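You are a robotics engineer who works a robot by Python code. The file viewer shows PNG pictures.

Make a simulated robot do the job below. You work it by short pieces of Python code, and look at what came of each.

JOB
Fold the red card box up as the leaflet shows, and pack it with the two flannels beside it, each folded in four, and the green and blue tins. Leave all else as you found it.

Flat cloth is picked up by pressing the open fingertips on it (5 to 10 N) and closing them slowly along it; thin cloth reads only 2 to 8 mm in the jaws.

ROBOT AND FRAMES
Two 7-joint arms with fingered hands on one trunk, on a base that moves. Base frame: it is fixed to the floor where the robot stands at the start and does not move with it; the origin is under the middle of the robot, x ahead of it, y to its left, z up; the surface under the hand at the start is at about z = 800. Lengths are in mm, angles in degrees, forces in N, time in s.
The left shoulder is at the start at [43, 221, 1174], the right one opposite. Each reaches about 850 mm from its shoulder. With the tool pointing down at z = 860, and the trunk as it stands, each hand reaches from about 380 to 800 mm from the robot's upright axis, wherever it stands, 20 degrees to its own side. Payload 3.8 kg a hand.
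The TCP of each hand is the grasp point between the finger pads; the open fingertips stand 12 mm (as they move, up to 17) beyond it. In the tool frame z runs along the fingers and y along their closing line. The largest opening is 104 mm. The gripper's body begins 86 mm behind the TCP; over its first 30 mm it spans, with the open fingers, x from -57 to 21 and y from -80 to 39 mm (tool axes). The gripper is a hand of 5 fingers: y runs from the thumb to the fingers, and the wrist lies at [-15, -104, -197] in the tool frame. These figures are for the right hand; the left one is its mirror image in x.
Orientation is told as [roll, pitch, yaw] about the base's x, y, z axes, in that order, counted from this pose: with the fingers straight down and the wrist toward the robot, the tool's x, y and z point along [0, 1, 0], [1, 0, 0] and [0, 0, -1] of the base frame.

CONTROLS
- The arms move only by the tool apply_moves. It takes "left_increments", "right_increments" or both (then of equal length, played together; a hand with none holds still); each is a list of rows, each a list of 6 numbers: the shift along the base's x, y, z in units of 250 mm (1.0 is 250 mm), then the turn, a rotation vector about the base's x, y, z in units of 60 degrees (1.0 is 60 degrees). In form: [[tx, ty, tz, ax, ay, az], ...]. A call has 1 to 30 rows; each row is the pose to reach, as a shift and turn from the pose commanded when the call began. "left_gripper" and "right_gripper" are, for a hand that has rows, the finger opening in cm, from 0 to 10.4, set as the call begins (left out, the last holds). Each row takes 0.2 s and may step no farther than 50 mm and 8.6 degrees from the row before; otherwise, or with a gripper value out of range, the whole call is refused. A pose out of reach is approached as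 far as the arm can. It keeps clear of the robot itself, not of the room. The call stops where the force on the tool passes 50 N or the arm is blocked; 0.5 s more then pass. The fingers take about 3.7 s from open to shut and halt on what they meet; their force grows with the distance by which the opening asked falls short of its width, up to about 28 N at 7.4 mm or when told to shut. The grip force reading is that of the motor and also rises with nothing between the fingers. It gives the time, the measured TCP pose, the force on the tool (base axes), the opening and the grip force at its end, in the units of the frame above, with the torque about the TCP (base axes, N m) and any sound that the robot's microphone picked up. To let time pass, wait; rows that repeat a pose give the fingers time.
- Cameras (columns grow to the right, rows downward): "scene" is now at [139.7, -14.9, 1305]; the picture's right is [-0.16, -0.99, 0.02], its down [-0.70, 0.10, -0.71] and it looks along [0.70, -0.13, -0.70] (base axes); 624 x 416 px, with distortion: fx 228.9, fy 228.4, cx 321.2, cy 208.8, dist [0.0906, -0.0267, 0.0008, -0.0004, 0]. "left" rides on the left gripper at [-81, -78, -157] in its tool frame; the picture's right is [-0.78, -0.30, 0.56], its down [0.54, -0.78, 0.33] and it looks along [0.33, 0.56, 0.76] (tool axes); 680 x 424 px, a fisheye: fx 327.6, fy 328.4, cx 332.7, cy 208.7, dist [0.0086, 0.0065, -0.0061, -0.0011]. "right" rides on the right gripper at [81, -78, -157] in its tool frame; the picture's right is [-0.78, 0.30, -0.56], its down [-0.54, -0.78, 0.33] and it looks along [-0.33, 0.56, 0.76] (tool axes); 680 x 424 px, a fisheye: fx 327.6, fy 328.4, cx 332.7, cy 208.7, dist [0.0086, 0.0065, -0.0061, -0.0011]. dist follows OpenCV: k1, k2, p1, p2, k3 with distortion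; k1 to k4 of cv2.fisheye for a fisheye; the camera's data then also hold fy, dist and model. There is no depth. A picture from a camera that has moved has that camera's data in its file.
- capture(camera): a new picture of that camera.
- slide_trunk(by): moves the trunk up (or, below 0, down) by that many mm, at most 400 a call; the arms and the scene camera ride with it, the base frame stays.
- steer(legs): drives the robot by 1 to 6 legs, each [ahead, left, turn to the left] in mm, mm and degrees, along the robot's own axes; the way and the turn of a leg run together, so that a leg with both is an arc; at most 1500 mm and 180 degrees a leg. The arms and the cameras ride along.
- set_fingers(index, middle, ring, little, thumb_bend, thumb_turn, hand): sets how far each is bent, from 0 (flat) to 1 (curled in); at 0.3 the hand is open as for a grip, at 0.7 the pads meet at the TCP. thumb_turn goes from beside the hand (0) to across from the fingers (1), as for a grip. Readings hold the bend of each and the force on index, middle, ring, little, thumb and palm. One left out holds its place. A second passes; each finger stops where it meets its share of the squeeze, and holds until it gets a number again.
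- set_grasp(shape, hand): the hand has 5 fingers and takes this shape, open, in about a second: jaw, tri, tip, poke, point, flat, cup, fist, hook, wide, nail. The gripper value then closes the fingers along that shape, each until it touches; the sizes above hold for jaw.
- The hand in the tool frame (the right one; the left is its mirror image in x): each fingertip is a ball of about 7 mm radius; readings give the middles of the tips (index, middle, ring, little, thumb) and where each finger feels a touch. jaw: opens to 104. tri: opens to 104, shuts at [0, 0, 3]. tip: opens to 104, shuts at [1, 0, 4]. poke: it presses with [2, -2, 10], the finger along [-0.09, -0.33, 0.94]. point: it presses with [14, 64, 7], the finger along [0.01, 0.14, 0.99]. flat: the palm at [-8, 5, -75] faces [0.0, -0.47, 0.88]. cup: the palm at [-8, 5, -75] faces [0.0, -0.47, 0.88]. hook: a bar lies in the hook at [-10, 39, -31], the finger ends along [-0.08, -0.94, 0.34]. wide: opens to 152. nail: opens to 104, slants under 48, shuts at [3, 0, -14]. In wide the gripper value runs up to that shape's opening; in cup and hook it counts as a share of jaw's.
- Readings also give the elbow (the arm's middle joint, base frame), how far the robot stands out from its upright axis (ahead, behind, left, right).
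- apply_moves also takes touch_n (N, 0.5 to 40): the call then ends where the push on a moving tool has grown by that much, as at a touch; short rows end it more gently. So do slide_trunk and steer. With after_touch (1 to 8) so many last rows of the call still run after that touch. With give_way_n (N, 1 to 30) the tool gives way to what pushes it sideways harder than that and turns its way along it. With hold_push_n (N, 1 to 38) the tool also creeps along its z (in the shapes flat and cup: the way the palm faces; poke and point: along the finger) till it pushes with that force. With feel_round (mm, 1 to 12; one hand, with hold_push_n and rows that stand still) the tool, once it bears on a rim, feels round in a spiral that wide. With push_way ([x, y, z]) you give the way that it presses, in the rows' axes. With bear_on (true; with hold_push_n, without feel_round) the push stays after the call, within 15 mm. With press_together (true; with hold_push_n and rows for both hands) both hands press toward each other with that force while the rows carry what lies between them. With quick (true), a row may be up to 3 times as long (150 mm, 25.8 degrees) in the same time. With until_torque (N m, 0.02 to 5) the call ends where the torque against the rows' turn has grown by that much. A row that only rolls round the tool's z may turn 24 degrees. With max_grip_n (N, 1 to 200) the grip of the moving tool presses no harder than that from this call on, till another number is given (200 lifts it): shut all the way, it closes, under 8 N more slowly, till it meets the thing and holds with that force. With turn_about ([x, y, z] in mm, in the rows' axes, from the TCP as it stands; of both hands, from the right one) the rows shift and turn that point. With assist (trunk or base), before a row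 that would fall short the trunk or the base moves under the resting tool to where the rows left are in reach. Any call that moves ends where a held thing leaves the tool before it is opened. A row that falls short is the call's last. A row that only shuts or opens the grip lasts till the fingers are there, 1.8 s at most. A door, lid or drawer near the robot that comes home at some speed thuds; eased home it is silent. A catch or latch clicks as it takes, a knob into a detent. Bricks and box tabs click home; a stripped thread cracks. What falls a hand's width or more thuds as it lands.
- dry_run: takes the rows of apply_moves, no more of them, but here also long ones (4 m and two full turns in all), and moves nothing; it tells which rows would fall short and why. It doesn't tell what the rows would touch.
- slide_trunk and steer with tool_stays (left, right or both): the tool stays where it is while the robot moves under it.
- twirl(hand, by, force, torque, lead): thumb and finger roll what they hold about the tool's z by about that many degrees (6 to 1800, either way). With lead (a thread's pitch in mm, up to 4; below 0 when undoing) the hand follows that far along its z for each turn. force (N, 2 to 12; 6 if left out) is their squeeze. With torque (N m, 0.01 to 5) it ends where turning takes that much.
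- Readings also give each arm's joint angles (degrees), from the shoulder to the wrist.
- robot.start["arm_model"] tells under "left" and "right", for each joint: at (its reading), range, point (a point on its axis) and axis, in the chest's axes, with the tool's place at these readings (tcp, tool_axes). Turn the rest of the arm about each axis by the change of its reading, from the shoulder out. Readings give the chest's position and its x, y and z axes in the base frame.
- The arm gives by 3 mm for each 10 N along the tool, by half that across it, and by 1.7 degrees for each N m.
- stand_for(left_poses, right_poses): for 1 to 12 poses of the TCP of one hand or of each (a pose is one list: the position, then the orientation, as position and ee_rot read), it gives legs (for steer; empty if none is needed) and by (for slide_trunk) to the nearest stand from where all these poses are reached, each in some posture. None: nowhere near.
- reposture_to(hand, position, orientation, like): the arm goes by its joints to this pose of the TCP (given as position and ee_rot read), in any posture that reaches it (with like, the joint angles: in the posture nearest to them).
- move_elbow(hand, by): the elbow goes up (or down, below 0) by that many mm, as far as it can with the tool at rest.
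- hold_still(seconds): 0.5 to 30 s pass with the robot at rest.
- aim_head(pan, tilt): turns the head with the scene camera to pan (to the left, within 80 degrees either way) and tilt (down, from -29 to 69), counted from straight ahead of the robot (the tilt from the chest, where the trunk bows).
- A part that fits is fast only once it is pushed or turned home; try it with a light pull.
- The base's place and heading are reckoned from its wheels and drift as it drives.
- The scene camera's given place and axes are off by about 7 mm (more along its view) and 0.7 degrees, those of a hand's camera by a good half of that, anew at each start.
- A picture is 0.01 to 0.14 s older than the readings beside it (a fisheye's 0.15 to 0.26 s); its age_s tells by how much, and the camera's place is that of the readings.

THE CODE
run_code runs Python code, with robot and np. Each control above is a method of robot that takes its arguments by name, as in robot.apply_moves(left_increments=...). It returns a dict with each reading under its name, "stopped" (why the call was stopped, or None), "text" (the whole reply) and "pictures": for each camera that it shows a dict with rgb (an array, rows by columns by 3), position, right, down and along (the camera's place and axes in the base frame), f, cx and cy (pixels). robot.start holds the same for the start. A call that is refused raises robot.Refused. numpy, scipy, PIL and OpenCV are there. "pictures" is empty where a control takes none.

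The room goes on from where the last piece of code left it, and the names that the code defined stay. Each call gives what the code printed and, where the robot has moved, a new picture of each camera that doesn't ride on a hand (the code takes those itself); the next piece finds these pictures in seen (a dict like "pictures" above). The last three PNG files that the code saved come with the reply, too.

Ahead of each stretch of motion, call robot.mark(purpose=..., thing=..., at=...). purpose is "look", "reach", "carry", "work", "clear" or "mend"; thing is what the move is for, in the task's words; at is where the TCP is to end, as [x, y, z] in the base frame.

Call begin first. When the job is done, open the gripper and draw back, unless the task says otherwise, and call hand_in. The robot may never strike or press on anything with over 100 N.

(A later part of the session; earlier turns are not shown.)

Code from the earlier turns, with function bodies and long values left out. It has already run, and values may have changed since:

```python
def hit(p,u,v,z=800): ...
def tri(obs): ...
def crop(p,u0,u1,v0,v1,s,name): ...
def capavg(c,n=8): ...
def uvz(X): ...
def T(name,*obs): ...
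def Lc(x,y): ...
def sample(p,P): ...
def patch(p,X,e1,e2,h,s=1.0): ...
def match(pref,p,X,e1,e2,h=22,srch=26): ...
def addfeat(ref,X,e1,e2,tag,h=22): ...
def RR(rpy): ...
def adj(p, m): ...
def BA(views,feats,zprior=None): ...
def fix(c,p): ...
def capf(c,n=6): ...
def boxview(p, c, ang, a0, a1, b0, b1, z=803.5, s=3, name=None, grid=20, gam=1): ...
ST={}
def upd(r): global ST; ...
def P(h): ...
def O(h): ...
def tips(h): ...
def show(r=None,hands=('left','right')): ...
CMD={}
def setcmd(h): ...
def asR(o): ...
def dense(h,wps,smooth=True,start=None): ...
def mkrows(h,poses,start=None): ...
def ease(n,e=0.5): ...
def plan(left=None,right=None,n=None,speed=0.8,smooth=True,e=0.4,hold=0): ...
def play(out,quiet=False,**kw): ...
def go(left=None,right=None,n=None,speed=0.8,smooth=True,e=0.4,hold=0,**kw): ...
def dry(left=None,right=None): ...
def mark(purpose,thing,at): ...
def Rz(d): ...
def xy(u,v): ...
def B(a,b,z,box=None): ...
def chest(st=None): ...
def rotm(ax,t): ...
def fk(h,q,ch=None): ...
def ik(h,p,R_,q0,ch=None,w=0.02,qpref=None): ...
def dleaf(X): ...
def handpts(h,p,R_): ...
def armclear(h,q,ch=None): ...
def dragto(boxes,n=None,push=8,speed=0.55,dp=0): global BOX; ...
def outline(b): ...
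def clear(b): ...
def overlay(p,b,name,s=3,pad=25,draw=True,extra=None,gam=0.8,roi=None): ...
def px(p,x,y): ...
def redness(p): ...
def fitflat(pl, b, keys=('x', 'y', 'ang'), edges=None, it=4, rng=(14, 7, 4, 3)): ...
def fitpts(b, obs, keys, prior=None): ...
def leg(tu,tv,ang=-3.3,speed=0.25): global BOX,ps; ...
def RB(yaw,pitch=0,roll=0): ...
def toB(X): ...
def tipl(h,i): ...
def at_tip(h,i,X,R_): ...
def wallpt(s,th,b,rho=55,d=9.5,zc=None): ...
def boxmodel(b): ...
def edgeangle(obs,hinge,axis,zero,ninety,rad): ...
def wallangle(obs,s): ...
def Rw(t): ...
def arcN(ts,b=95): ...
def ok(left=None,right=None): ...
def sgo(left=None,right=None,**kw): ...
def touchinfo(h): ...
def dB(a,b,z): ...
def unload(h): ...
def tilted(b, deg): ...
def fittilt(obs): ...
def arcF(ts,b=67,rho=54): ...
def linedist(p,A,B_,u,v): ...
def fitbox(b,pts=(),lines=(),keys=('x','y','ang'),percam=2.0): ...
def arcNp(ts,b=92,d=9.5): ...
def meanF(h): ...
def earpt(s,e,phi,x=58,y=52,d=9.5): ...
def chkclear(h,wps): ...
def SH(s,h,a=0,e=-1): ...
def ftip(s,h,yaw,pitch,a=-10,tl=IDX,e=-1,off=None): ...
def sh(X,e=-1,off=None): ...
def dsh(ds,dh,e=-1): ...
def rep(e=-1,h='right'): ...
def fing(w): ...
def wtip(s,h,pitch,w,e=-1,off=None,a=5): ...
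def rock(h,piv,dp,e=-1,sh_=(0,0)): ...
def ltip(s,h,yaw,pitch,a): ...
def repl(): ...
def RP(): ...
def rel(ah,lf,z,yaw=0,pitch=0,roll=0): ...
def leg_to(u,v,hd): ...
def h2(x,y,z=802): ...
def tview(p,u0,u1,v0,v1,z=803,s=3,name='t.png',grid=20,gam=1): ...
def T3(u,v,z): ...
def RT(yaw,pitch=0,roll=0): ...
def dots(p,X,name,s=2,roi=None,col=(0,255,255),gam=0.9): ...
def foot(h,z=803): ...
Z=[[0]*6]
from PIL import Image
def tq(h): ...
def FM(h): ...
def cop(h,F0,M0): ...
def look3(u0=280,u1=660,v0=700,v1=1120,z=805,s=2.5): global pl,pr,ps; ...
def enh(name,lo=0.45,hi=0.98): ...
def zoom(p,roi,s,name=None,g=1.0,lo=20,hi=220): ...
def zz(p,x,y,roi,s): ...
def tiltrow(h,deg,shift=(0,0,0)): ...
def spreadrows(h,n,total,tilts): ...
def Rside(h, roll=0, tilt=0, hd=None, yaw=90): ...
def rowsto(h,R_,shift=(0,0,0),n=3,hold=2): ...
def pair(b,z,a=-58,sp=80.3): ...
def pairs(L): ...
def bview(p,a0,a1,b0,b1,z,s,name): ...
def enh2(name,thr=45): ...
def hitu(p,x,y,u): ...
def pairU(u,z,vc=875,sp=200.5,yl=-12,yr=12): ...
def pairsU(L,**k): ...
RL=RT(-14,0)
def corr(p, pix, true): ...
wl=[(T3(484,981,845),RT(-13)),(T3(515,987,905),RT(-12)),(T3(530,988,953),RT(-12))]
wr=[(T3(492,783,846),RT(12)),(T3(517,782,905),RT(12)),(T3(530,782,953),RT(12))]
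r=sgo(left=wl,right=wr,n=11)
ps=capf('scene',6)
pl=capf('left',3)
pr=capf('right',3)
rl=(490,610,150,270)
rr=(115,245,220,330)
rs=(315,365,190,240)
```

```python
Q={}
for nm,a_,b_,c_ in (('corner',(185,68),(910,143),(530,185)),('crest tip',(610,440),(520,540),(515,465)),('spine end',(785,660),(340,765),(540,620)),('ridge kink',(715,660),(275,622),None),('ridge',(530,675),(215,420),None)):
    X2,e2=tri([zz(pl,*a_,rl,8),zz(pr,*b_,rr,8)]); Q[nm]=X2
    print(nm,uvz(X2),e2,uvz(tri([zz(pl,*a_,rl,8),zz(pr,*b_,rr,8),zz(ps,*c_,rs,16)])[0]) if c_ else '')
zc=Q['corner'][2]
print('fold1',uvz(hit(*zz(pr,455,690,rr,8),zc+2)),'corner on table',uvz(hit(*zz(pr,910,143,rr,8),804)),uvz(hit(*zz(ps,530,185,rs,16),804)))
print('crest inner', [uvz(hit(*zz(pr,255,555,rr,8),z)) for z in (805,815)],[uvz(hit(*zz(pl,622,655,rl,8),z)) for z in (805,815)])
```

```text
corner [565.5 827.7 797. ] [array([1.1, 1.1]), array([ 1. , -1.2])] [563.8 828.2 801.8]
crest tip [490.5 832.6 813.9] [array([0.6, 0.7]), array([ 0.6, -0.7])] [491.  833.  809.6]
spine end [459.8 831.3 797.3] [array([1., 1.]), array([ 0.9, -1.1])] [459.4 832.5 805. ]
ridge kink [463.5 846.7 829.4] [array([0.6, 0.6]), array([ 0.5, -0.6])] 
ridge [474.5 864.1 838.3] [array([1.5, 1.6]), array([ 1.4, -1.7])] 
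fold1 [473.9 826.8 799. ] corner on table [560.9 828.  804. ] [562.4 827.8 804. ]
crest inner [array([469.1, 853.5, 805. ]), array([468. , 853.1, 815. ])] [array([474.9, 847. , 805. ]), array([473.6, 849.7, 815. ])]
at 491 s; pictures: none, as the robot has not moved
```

```python
RRt=RT(10,0)
mark('mend','grey flannel: pinch the ridge at the right end',T3(466,845,821))
wr=[(T3(490,815,900),RRt),(T3(469,842,856),RRt),(T3(466,844,838),RRt),(T3(466,844,821.5),RRt)]
r=sgo(right=wr,n=10,right_gripper=2.4,quiet=True); print(uvz(P('right')),r['stopped'],ST['right_contact_force'],ST['right_grip_width'])
pl=capf('left',1); zoom(pl,(470,640,130,290),6,'a.png',lo=20,hi=215)
r=upd(robot.apply_moves(right_increments=Z*6,right_gripper=0,max_grip_n=12)); setcmd('right'); show(r,('right',)); print(ST['right_fingertips'],ST['right_grasp_force'],ST['left_fingertips'])
pl=capf('left',1); pr=capf('right',1)
zoom(pl,(470,640,130,290),6,'l.png',lo=20,hi=215); zoom(pr,(220,400,180,340),6,'r.png',lo=20,hi=200);
```

```text
[465.8 843.8 821.1] None [0.1, 0.0, 0.4] 23.8
t 495.8 stopped: None | base [215.3, 868.6, -16.5] chest [218.8, 865.0, 1178.1]
  right [694.4, 668.5, 821.5] [0.4, -0.1, -7.2] F [0.2, 0.1, 0.7] w 0.0 jaw ff [0.1, 0.0, 0.1, 0.0, 0.0, 0.0] elb [304.0, 526.0, 928.1] q [31.2, 19.5, -39.6, 105.3, 11.3, -79.5, 34.3]
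   > left_mean force: [0.48, 0.25, -0.39]
   > right_mean force: [0.12, 0.03, 0.62]
   > right joints allow a turn about the tool's z of: [80.0, -160.0]
[[6.5, 7.5, 4.7], [-11.2, 4.1, 4.9], [-28.2, -0.2, -0.4], [-42.7, 2.7, -11.3], [0.7, -5.5, 3.2]] 12.1 [[-8.2, 4.4, 5.1], [11.6, 0.5, 3.8], [27.6, -1.1, 0.3], [43.1, 1.4, -11.8], [3.2, -1.8, 2.0]]
at 496 s; pictures: scene, a.png, l.png, r.png
```

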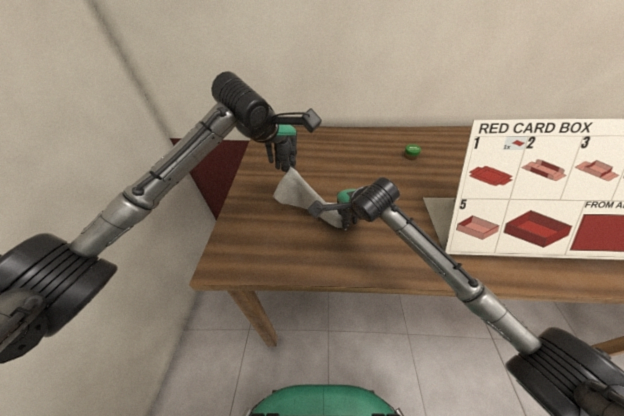

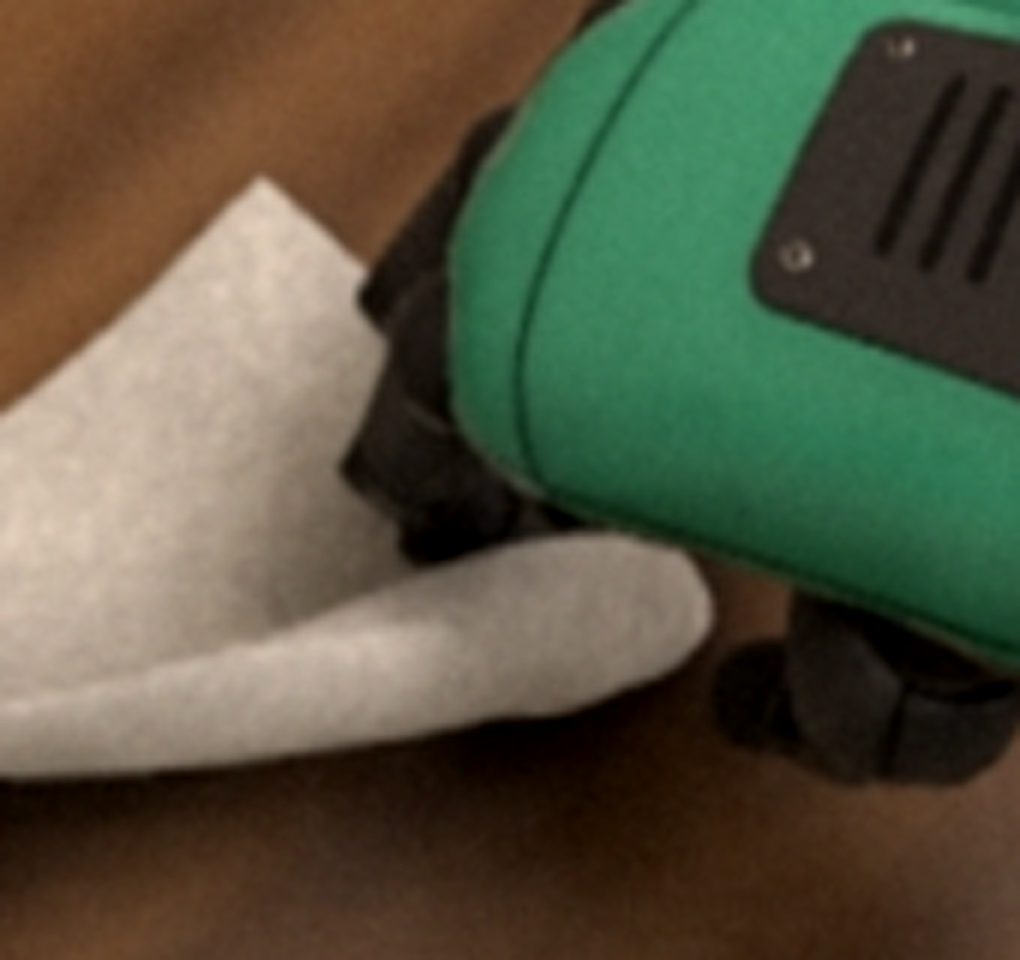

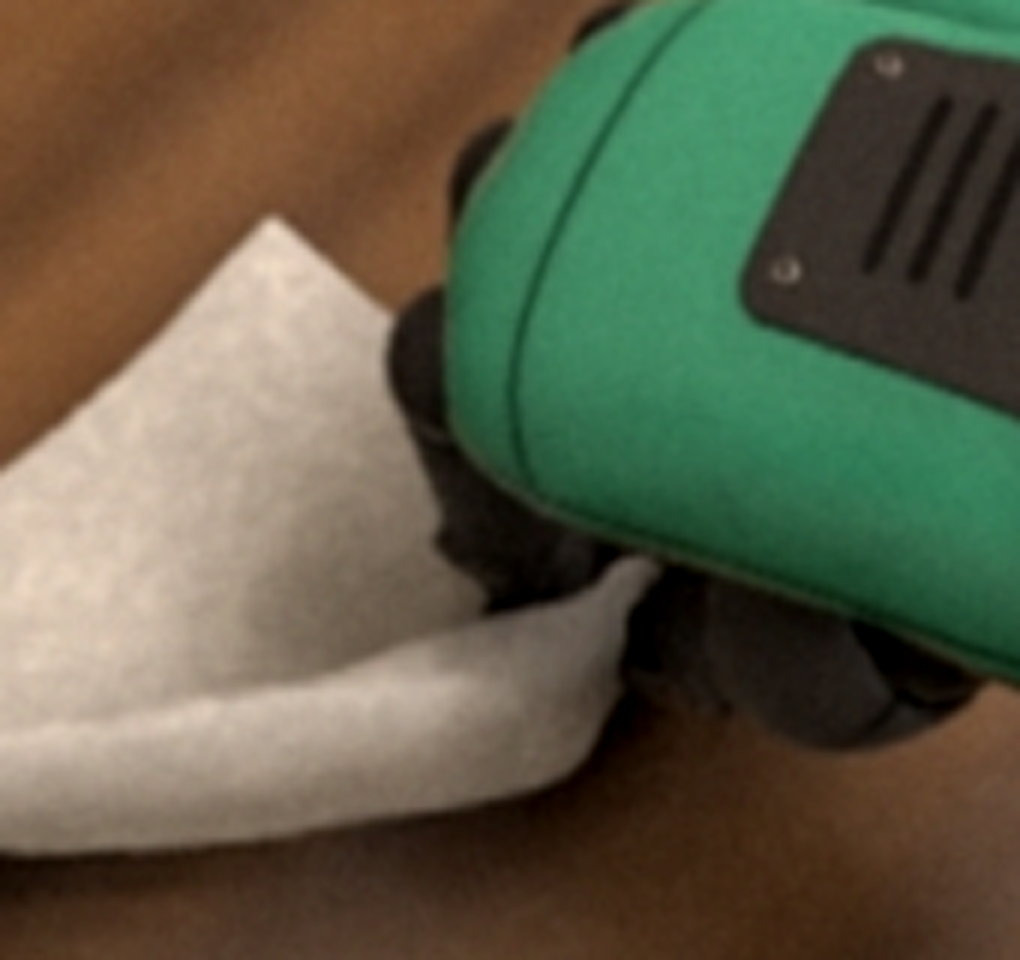

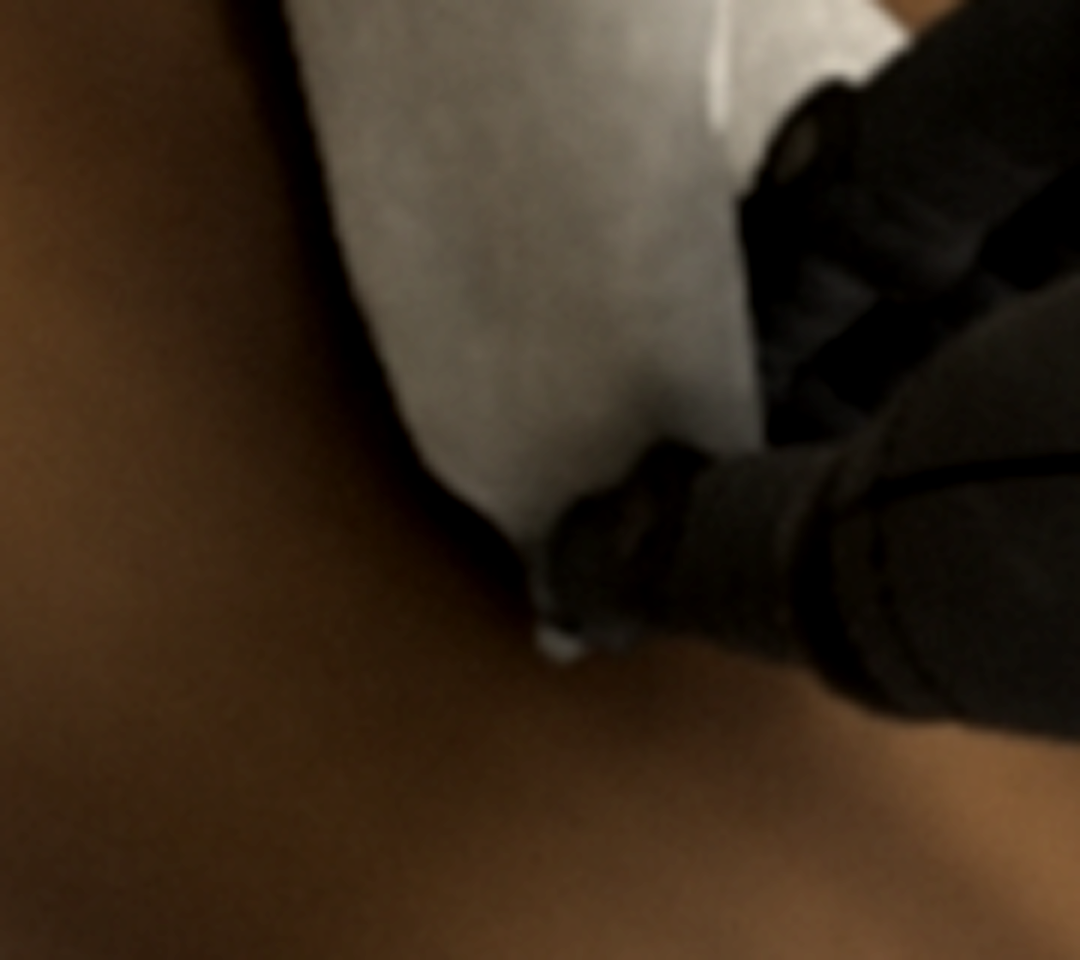

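```python
wr=[(T3(479,821,858),RT(12)),(T3(505,796,905),RT(12)),(T3(528,785,953),RT(12))]
mark('work','grey flannel: first fold, lift by the middle line',wr[-1][0])
r=sgo(right=wr,n=9,hold=1)
print(ST['right_fingertips'],ST['left_fingertips'],ST['left_contact_force'])
ps=capf('scene',3); pl=capf('left',1); pr=capf('right',1)
zoom(ps,(260,400,150,225),10,'s.png',g=1.0,lo=40,hi=220)
Image.fromarray(pl['rgb']).resize((1360,848),Image.LANCZOS).save('l.png')
Image.fromarray(pr['rgb']).resize((1360,848),Image.LANCZOS).save('r.png')
```

```text
t 498.2 stopped: None | base [215.3, 868.6, -16.5] chest [218.8, 864.9, 1178.1]
  right [736.7, 594.0, 952.9] [-0.2, 0.2, -5.1] F [-0.1, 0.1, 0.2] w 0.0 jaw ff [0.1, 0.0, 0.1, 0.1, 0.1, 0.1] elb [363.9, 497.9, 982.0] q [47.9, 20.7, -29.7, 100.8, 26.3, -91.2, 22.5]
   > right joints allow a turn about the tool's z of: [80.0, -120.0]
[[6.5, 7.5, 4.7], [-11.2, 4.1, 4.9], [-28.2, -0.2, -0.4], [-42.7, 2.7, -11.3], [0.7, -5.5, 3.2]] [[-8.2, 4.4, 5.1], [11.6, 0.5, 3.8], [27.6, -1.1, 0.3], [43.1, 1.4, -11.8], [2.9, -0.8, 2.2]] [0.4, 0.3, -0.2]
at 498 s; pictures: scene, s.png, l.png, r.png
```

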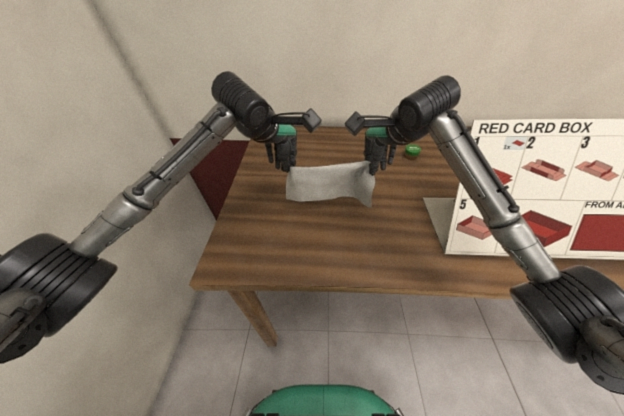

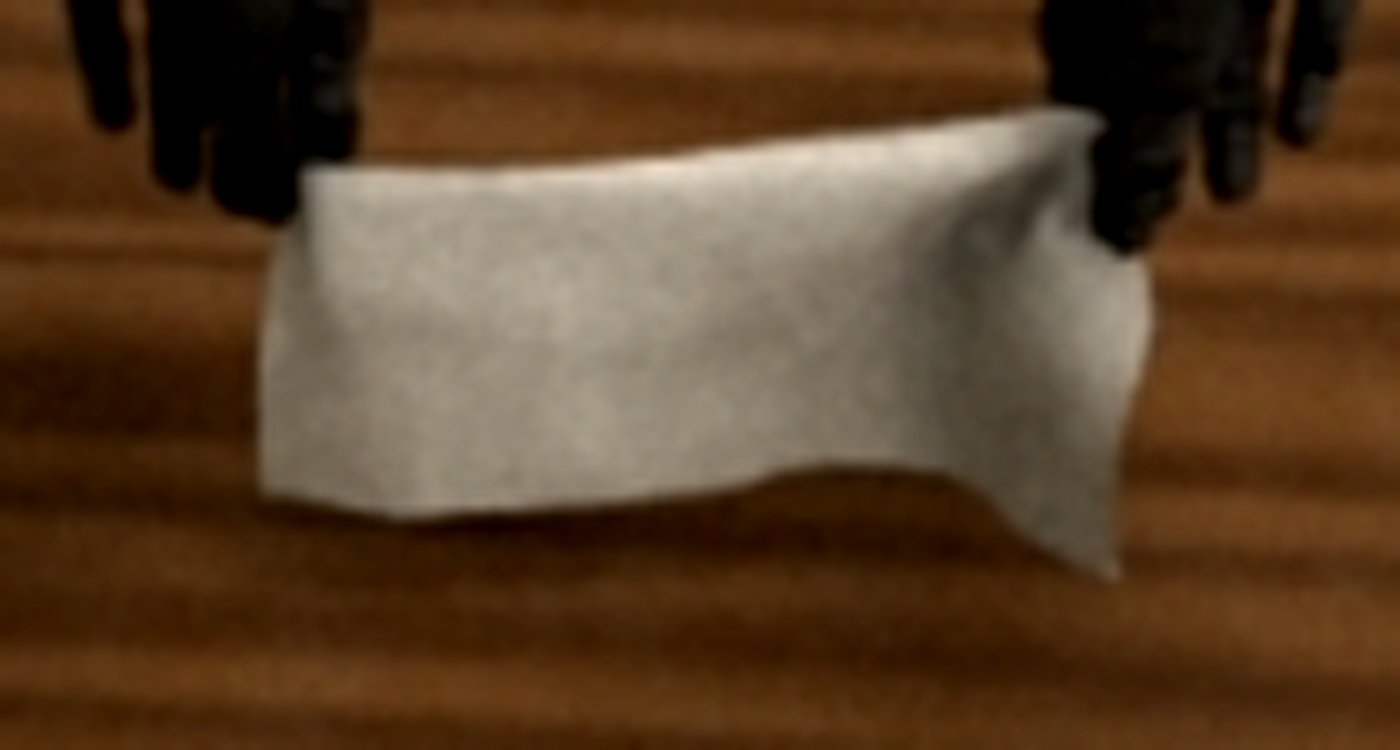

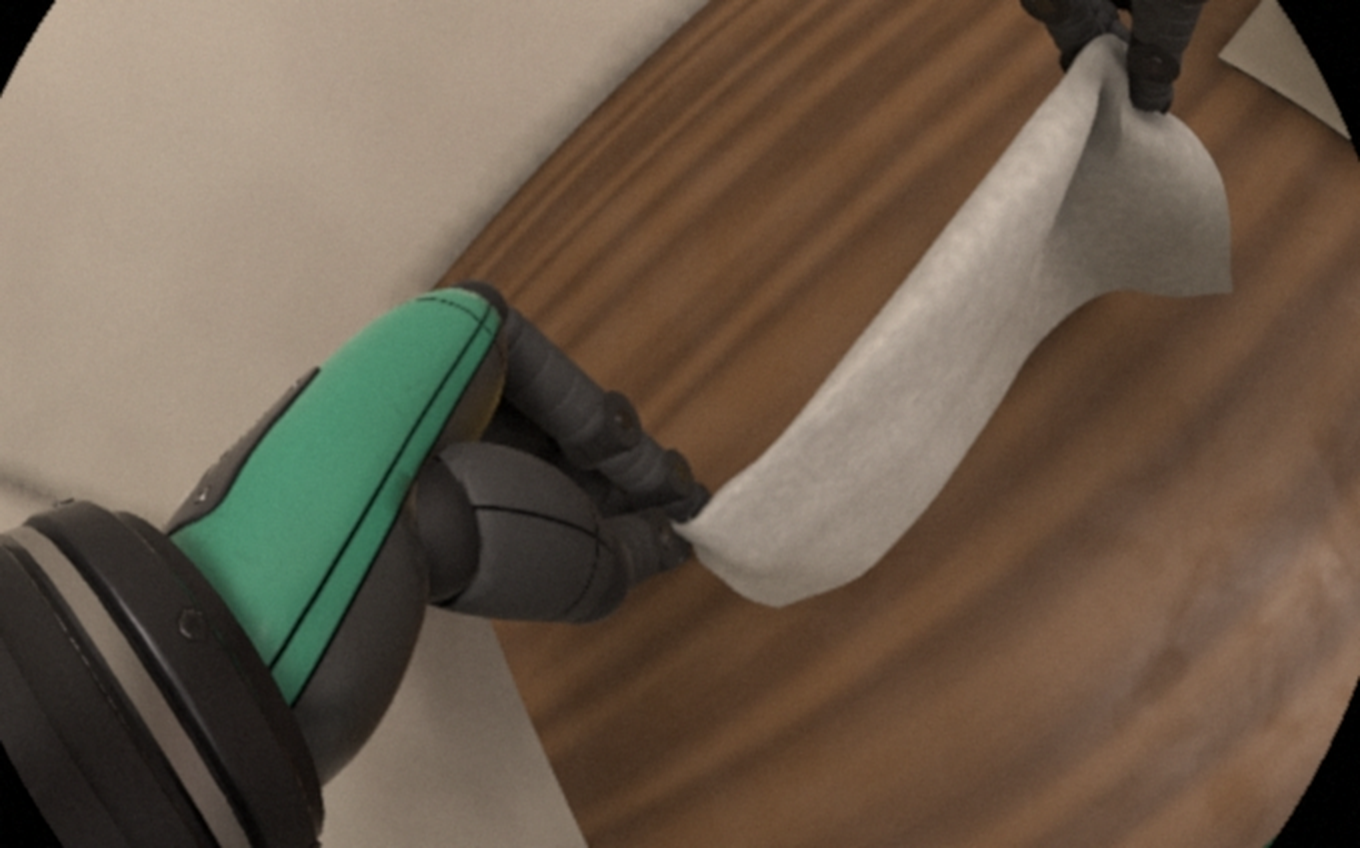

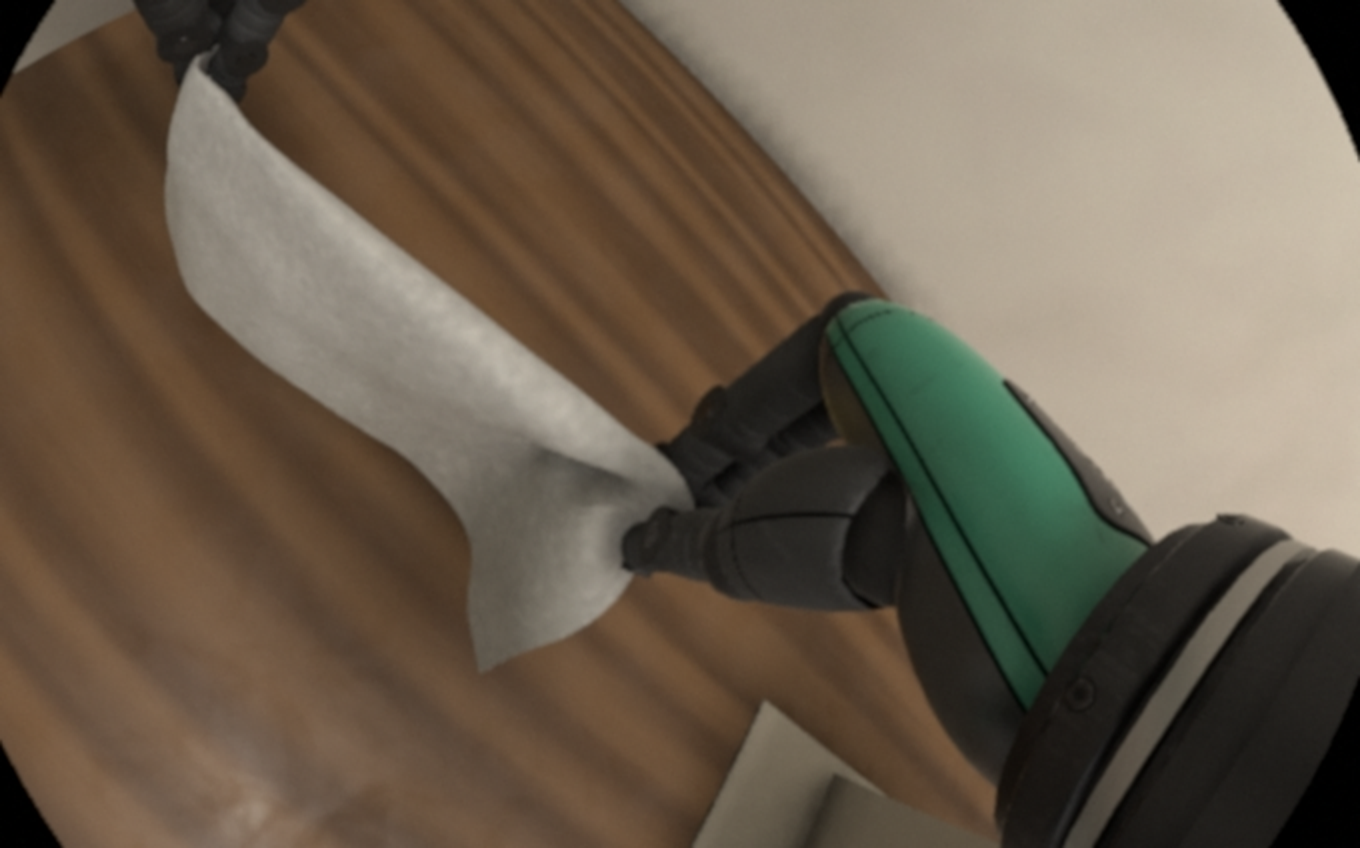

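```python
print(uvz(tri([(pl,1232/2,292/2),(pr,481/2,671/2)])[0]),hitu(ps,286.3,199.3,525))
wl,wr=pairsU([(460,955),(392,950)],vc=888,sp=204)
wl2,wr2=pairsU([(399,934),(418,920),(464,877),(505,840),(522,832)],vc=888,sp=204)
assert ok(wl+wl2,wr+wr2)
mark('work','grey flannel: lay the first fold',wr2[-1][0])
r=go(left=wl,right=wr,n=8,hold=1,quiet=True); assert not r['stopped'],r['stopped']
r=go(left=wl2,right=wr2,n=13)
print(ST['right_fingertips'],ST['left_fingertips'])
ps=capf('scene',2); pl=capf('left',1); pr=capf('right',1)
tview(ps,330,640,700,1080,z=804,s=2.5,name='t.png',grid=20)
Image.fromarray(pl['rgb']).resize((1360,848),Image.LANCZOS).save('l.png')
Image.fromarray(pr['rgb']).resize((1360,848),Image.LANCZOS).save('r.png')
```

```text
[483.2 776.9 855.1] [ 525.  1002.8  846.4]
t 503.9 stopped: None | base [215.3, 868.6, -16.5] chest [218.5, 865.0, 1178.7]
  left [790.5, 791.8, 832.5] [-0.1, 0.0, -29.3] F [0.1, 0.3, 0.0] w 0.0 jaw ff [0.0, 0.0, 0.1, 0.0, 0.0, 0.1] elb [531.0, 1131.0, 982.1] q [46.0, 29.0, -48.0, 94.9, 28.0, -70.3, 33.4]
  right [731.2, 596.8, 832.0] [-0.2, 0.3, -5.3] F [-0.1, -0.1, 0.4] w 0.0 jaw ff [0.0, 0.0, 0.1, 0.1, 0.0, 0.0] elb [319.9, 505.0, 948.0] q [36.6, 22.3, -33.7, 96.1, 20.7, -75.0, 23.7]
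   > left joints allow a turn about the tool's z of: [110.0, -120.0]
   > right joints allow a turn about the tool's z of: [130.0, -110.0]
[[7.1, 7.8, 4.9], [-11.2, 4.1, 4.9], [-28.2, -0.2, -0.4], [-42.7, 2.7, -11.3], [1.4, -4.2, 4.0]] [[-6.8, 3.7, 4.2], [11.6, 0.5, 3.8], [27.6, -1.1, 0.3], [43.1, 1.4, -11.8], [3.4, 0.0, 2.0]]
at 504 s; pictures: scene, t.png, l.png, r.png
```

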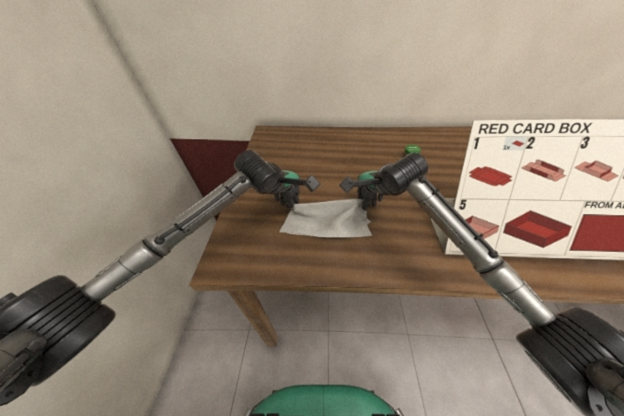

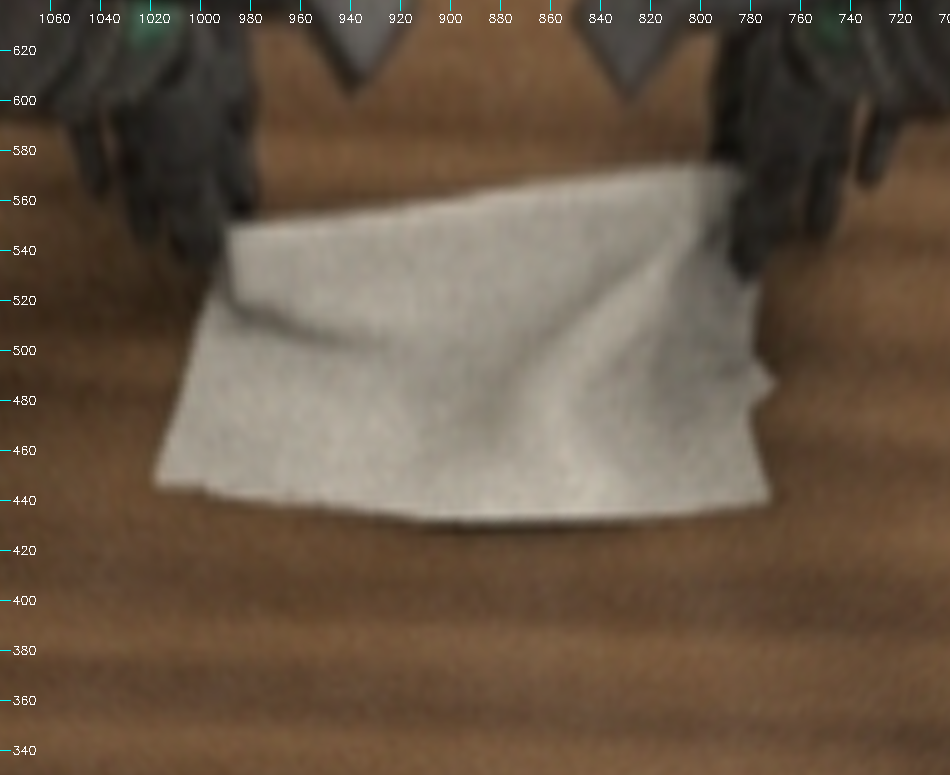

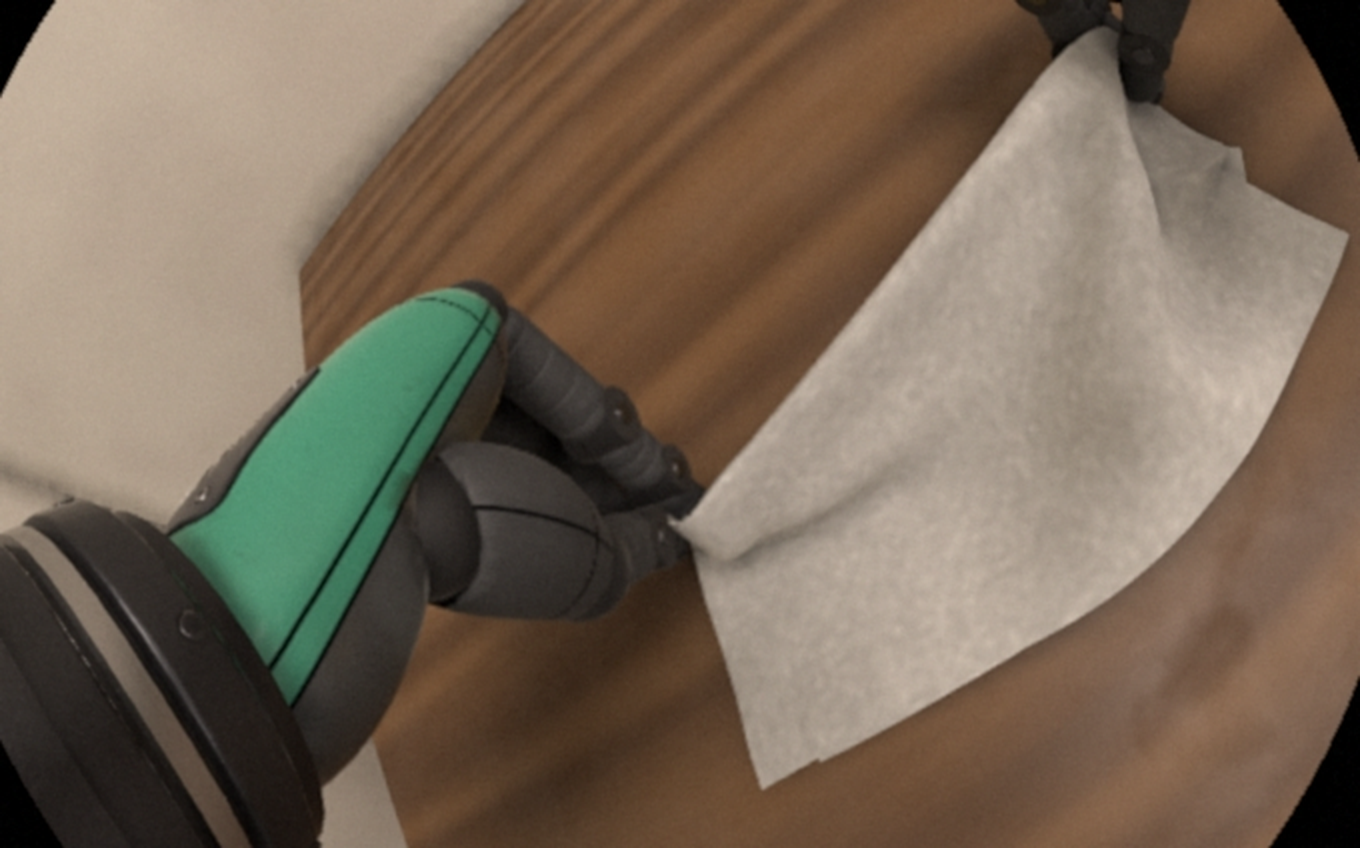

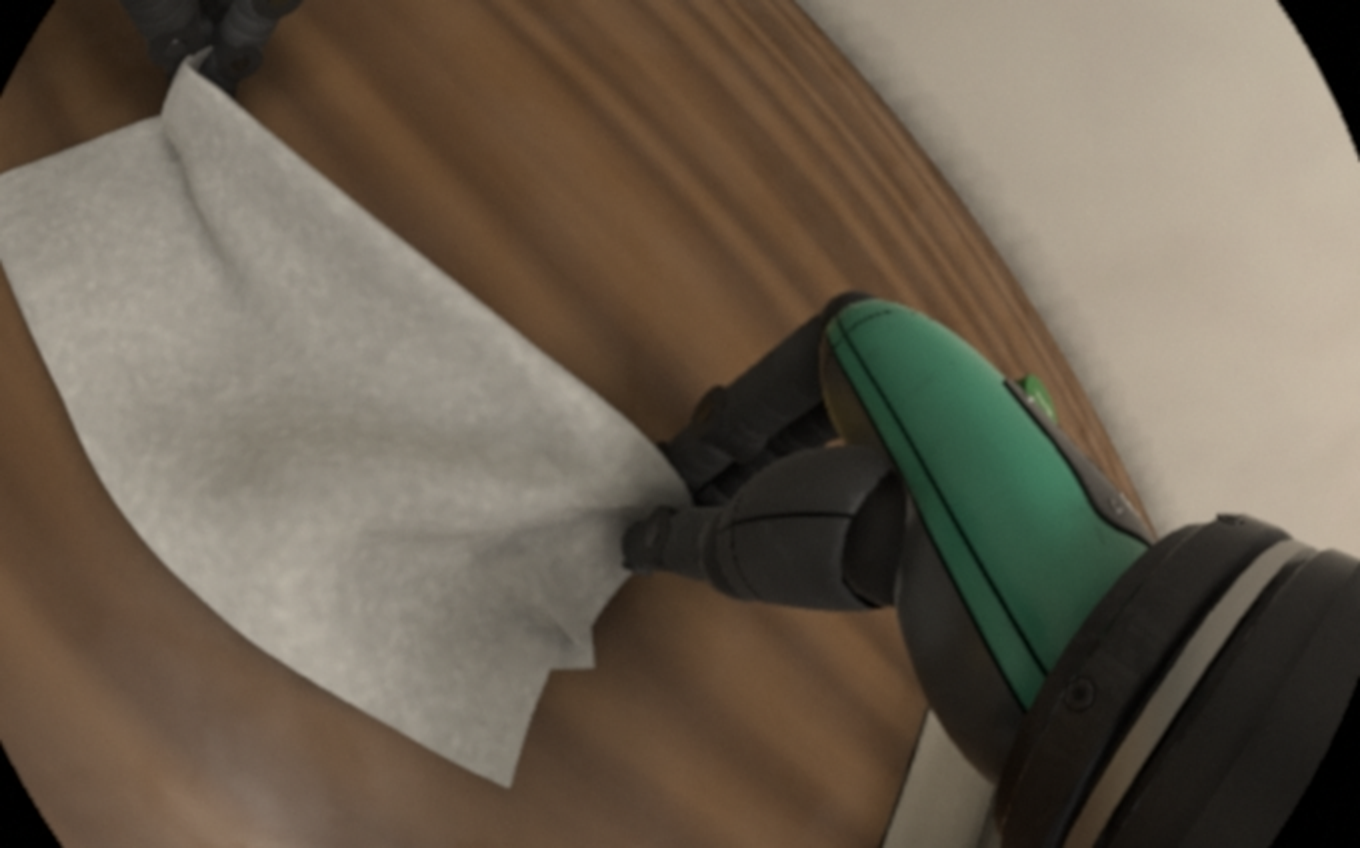

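```python
mark('clear','grey flannel',T3(545,890,890))
o1=plan(*pairsU([(528,832),(546,834)],vc=888,sp=204),n=5); o1={h:[(CMD[h][0],CMD[h][1])]*3+v for h,v in o1.items()}
r=play(o1,left_gripper=4.5,right_gripper=4.5,quiet=True); print(r['stopped'],ST['left_grip_width'],ST['right_grip_width'])
wl=[(T3(552,992,860),RT(-14)),(T3(552,1000,895),RT(-35))]; wr=[(T3(553,784,860),RT(14)),(T3(530,785,895),RT(35))]
chkclear('right',wr)
r=sgo(left=wl,right=wr,n=6)
ps=capf('scene',4); pl=capf('left',4); pr=capf('right',4)
tview(ps,380,620,720,1060,z=804,s=3,name='t.png',grid=20)
Image.fromarray(pl['rgb']).resize((1360,848),Image.LANCZOS).save('l.png')
Image.fromarray(pr['rgb']).resize((1360,848),Image.LANCZOS).save('r.png')
```

```text
None 44.5 44.6
leaflet clearance [(94, 109), (76, 98)]
t 508.5 stopped: None | base [215.3, 868.6, -16.5] chest [218.6, 865.0, 1178.4]
  left [823.2, 791.6, 895.8] [0.0, -0.1, -52.2] F [0.2, 0.3, -0.2] w 44.5 jaw ff [0.0, 0.0, 0.0, 0.0, 0.0, 0.1] elb [562.0, 1128.1, 1020.0] q [56.3, 30.1, -45.2, 86.4, 52.2, -68.8, 1.6]
  right [738.1, 593.3, 895.6] [-0.1, -0.2, 18.1] F [0.2, -0.3, 0.2] w 44.6 jaw ff [0.1, 0.0, 0.1, 0.1, 0.0, 0.1] elb [341.0, 482.0, 977.1] q [44.5, 25.4, -30.3, 94.3, 42.8, -77.3, -2.2]
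   > left joints allow a turn about the tool's z of: [70.0, -140.0]
   > right joints allow a turn about the tool's z of: [120.0, -90.0]
at 508 s; pictures: scene, t.png, l.png, r.png
```

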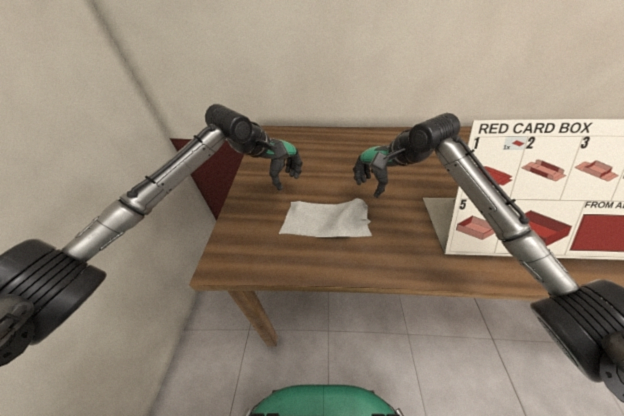

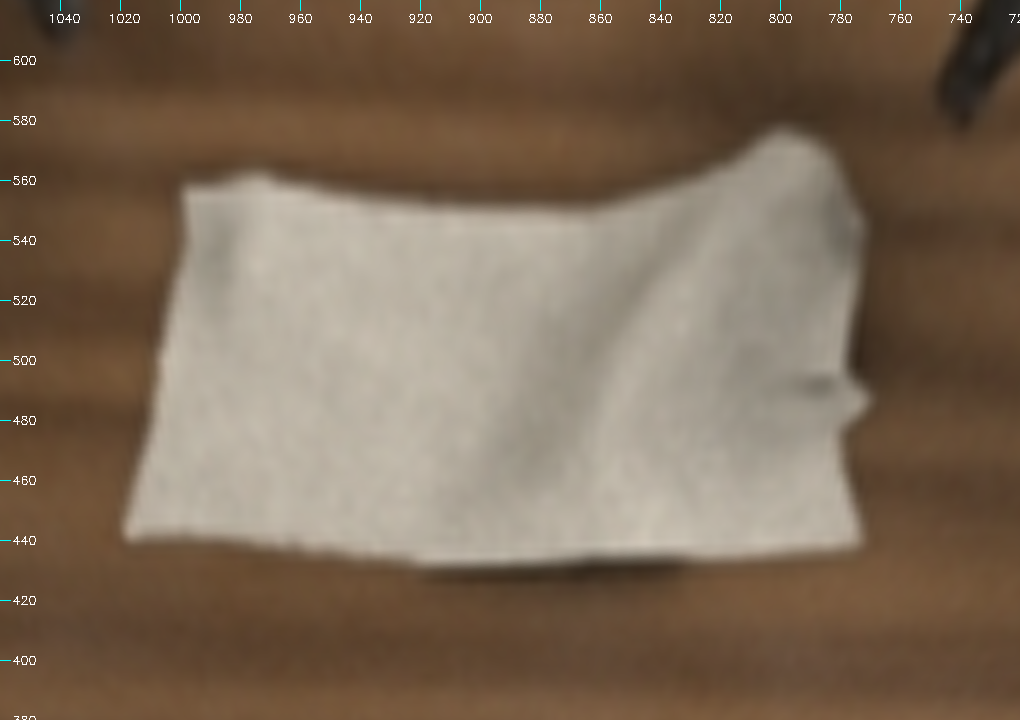

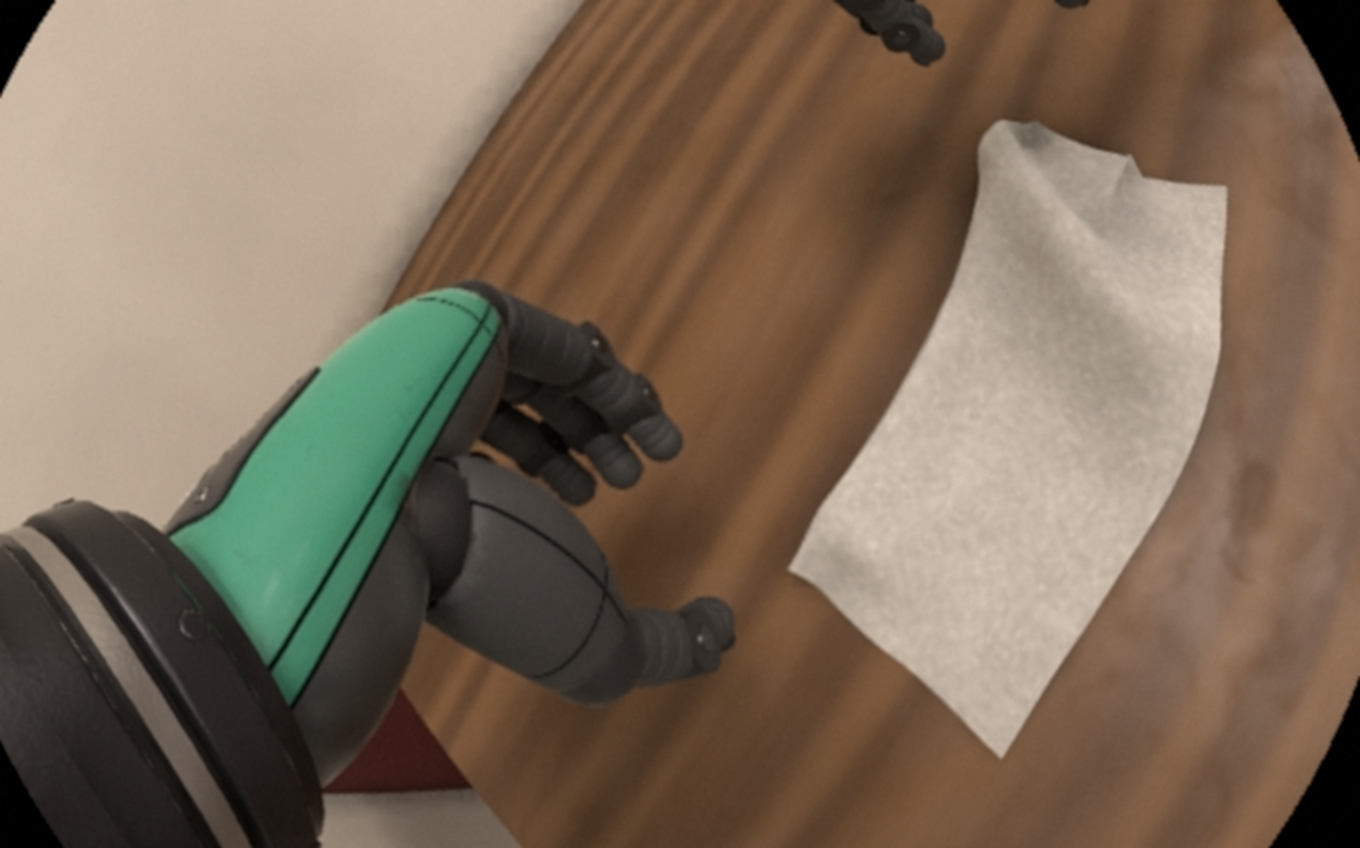

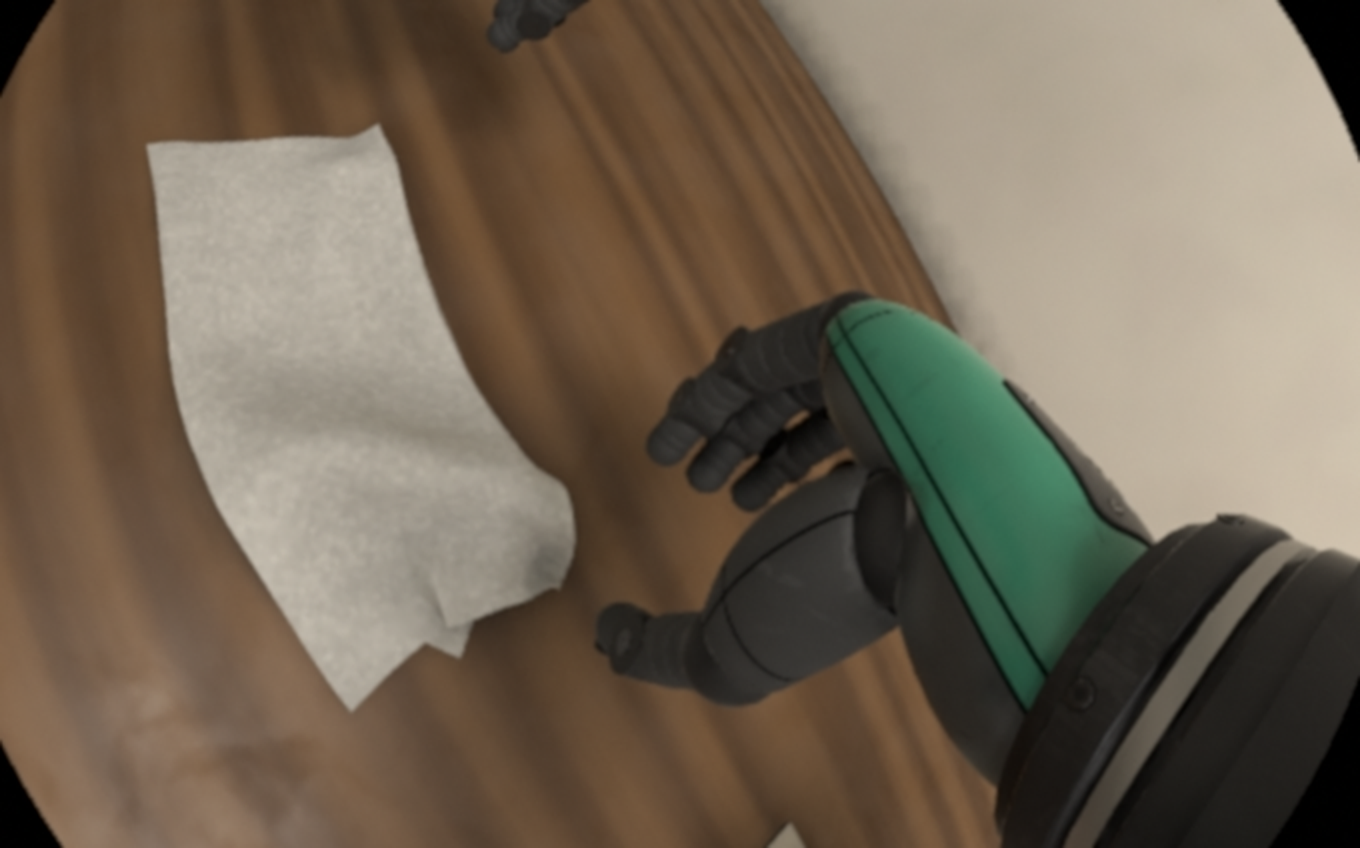

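```python
pl=capf('left',8); pr=capf('right',8); ps=capf('scene',8)
rl=(470,630,45,180); rr=(140,300,225,365); rs=(325,380,192,242)
zoom(pl,rl,7,'l.png',lo=70,hi=215); zoom(pr,rr,7,'r.png',lo=50,hi=190); zoom(ps,rs,16,'s.png',lo=40,hi=210);
```

```text
at 508 s; pictures: l.png, r.png, s.png
```

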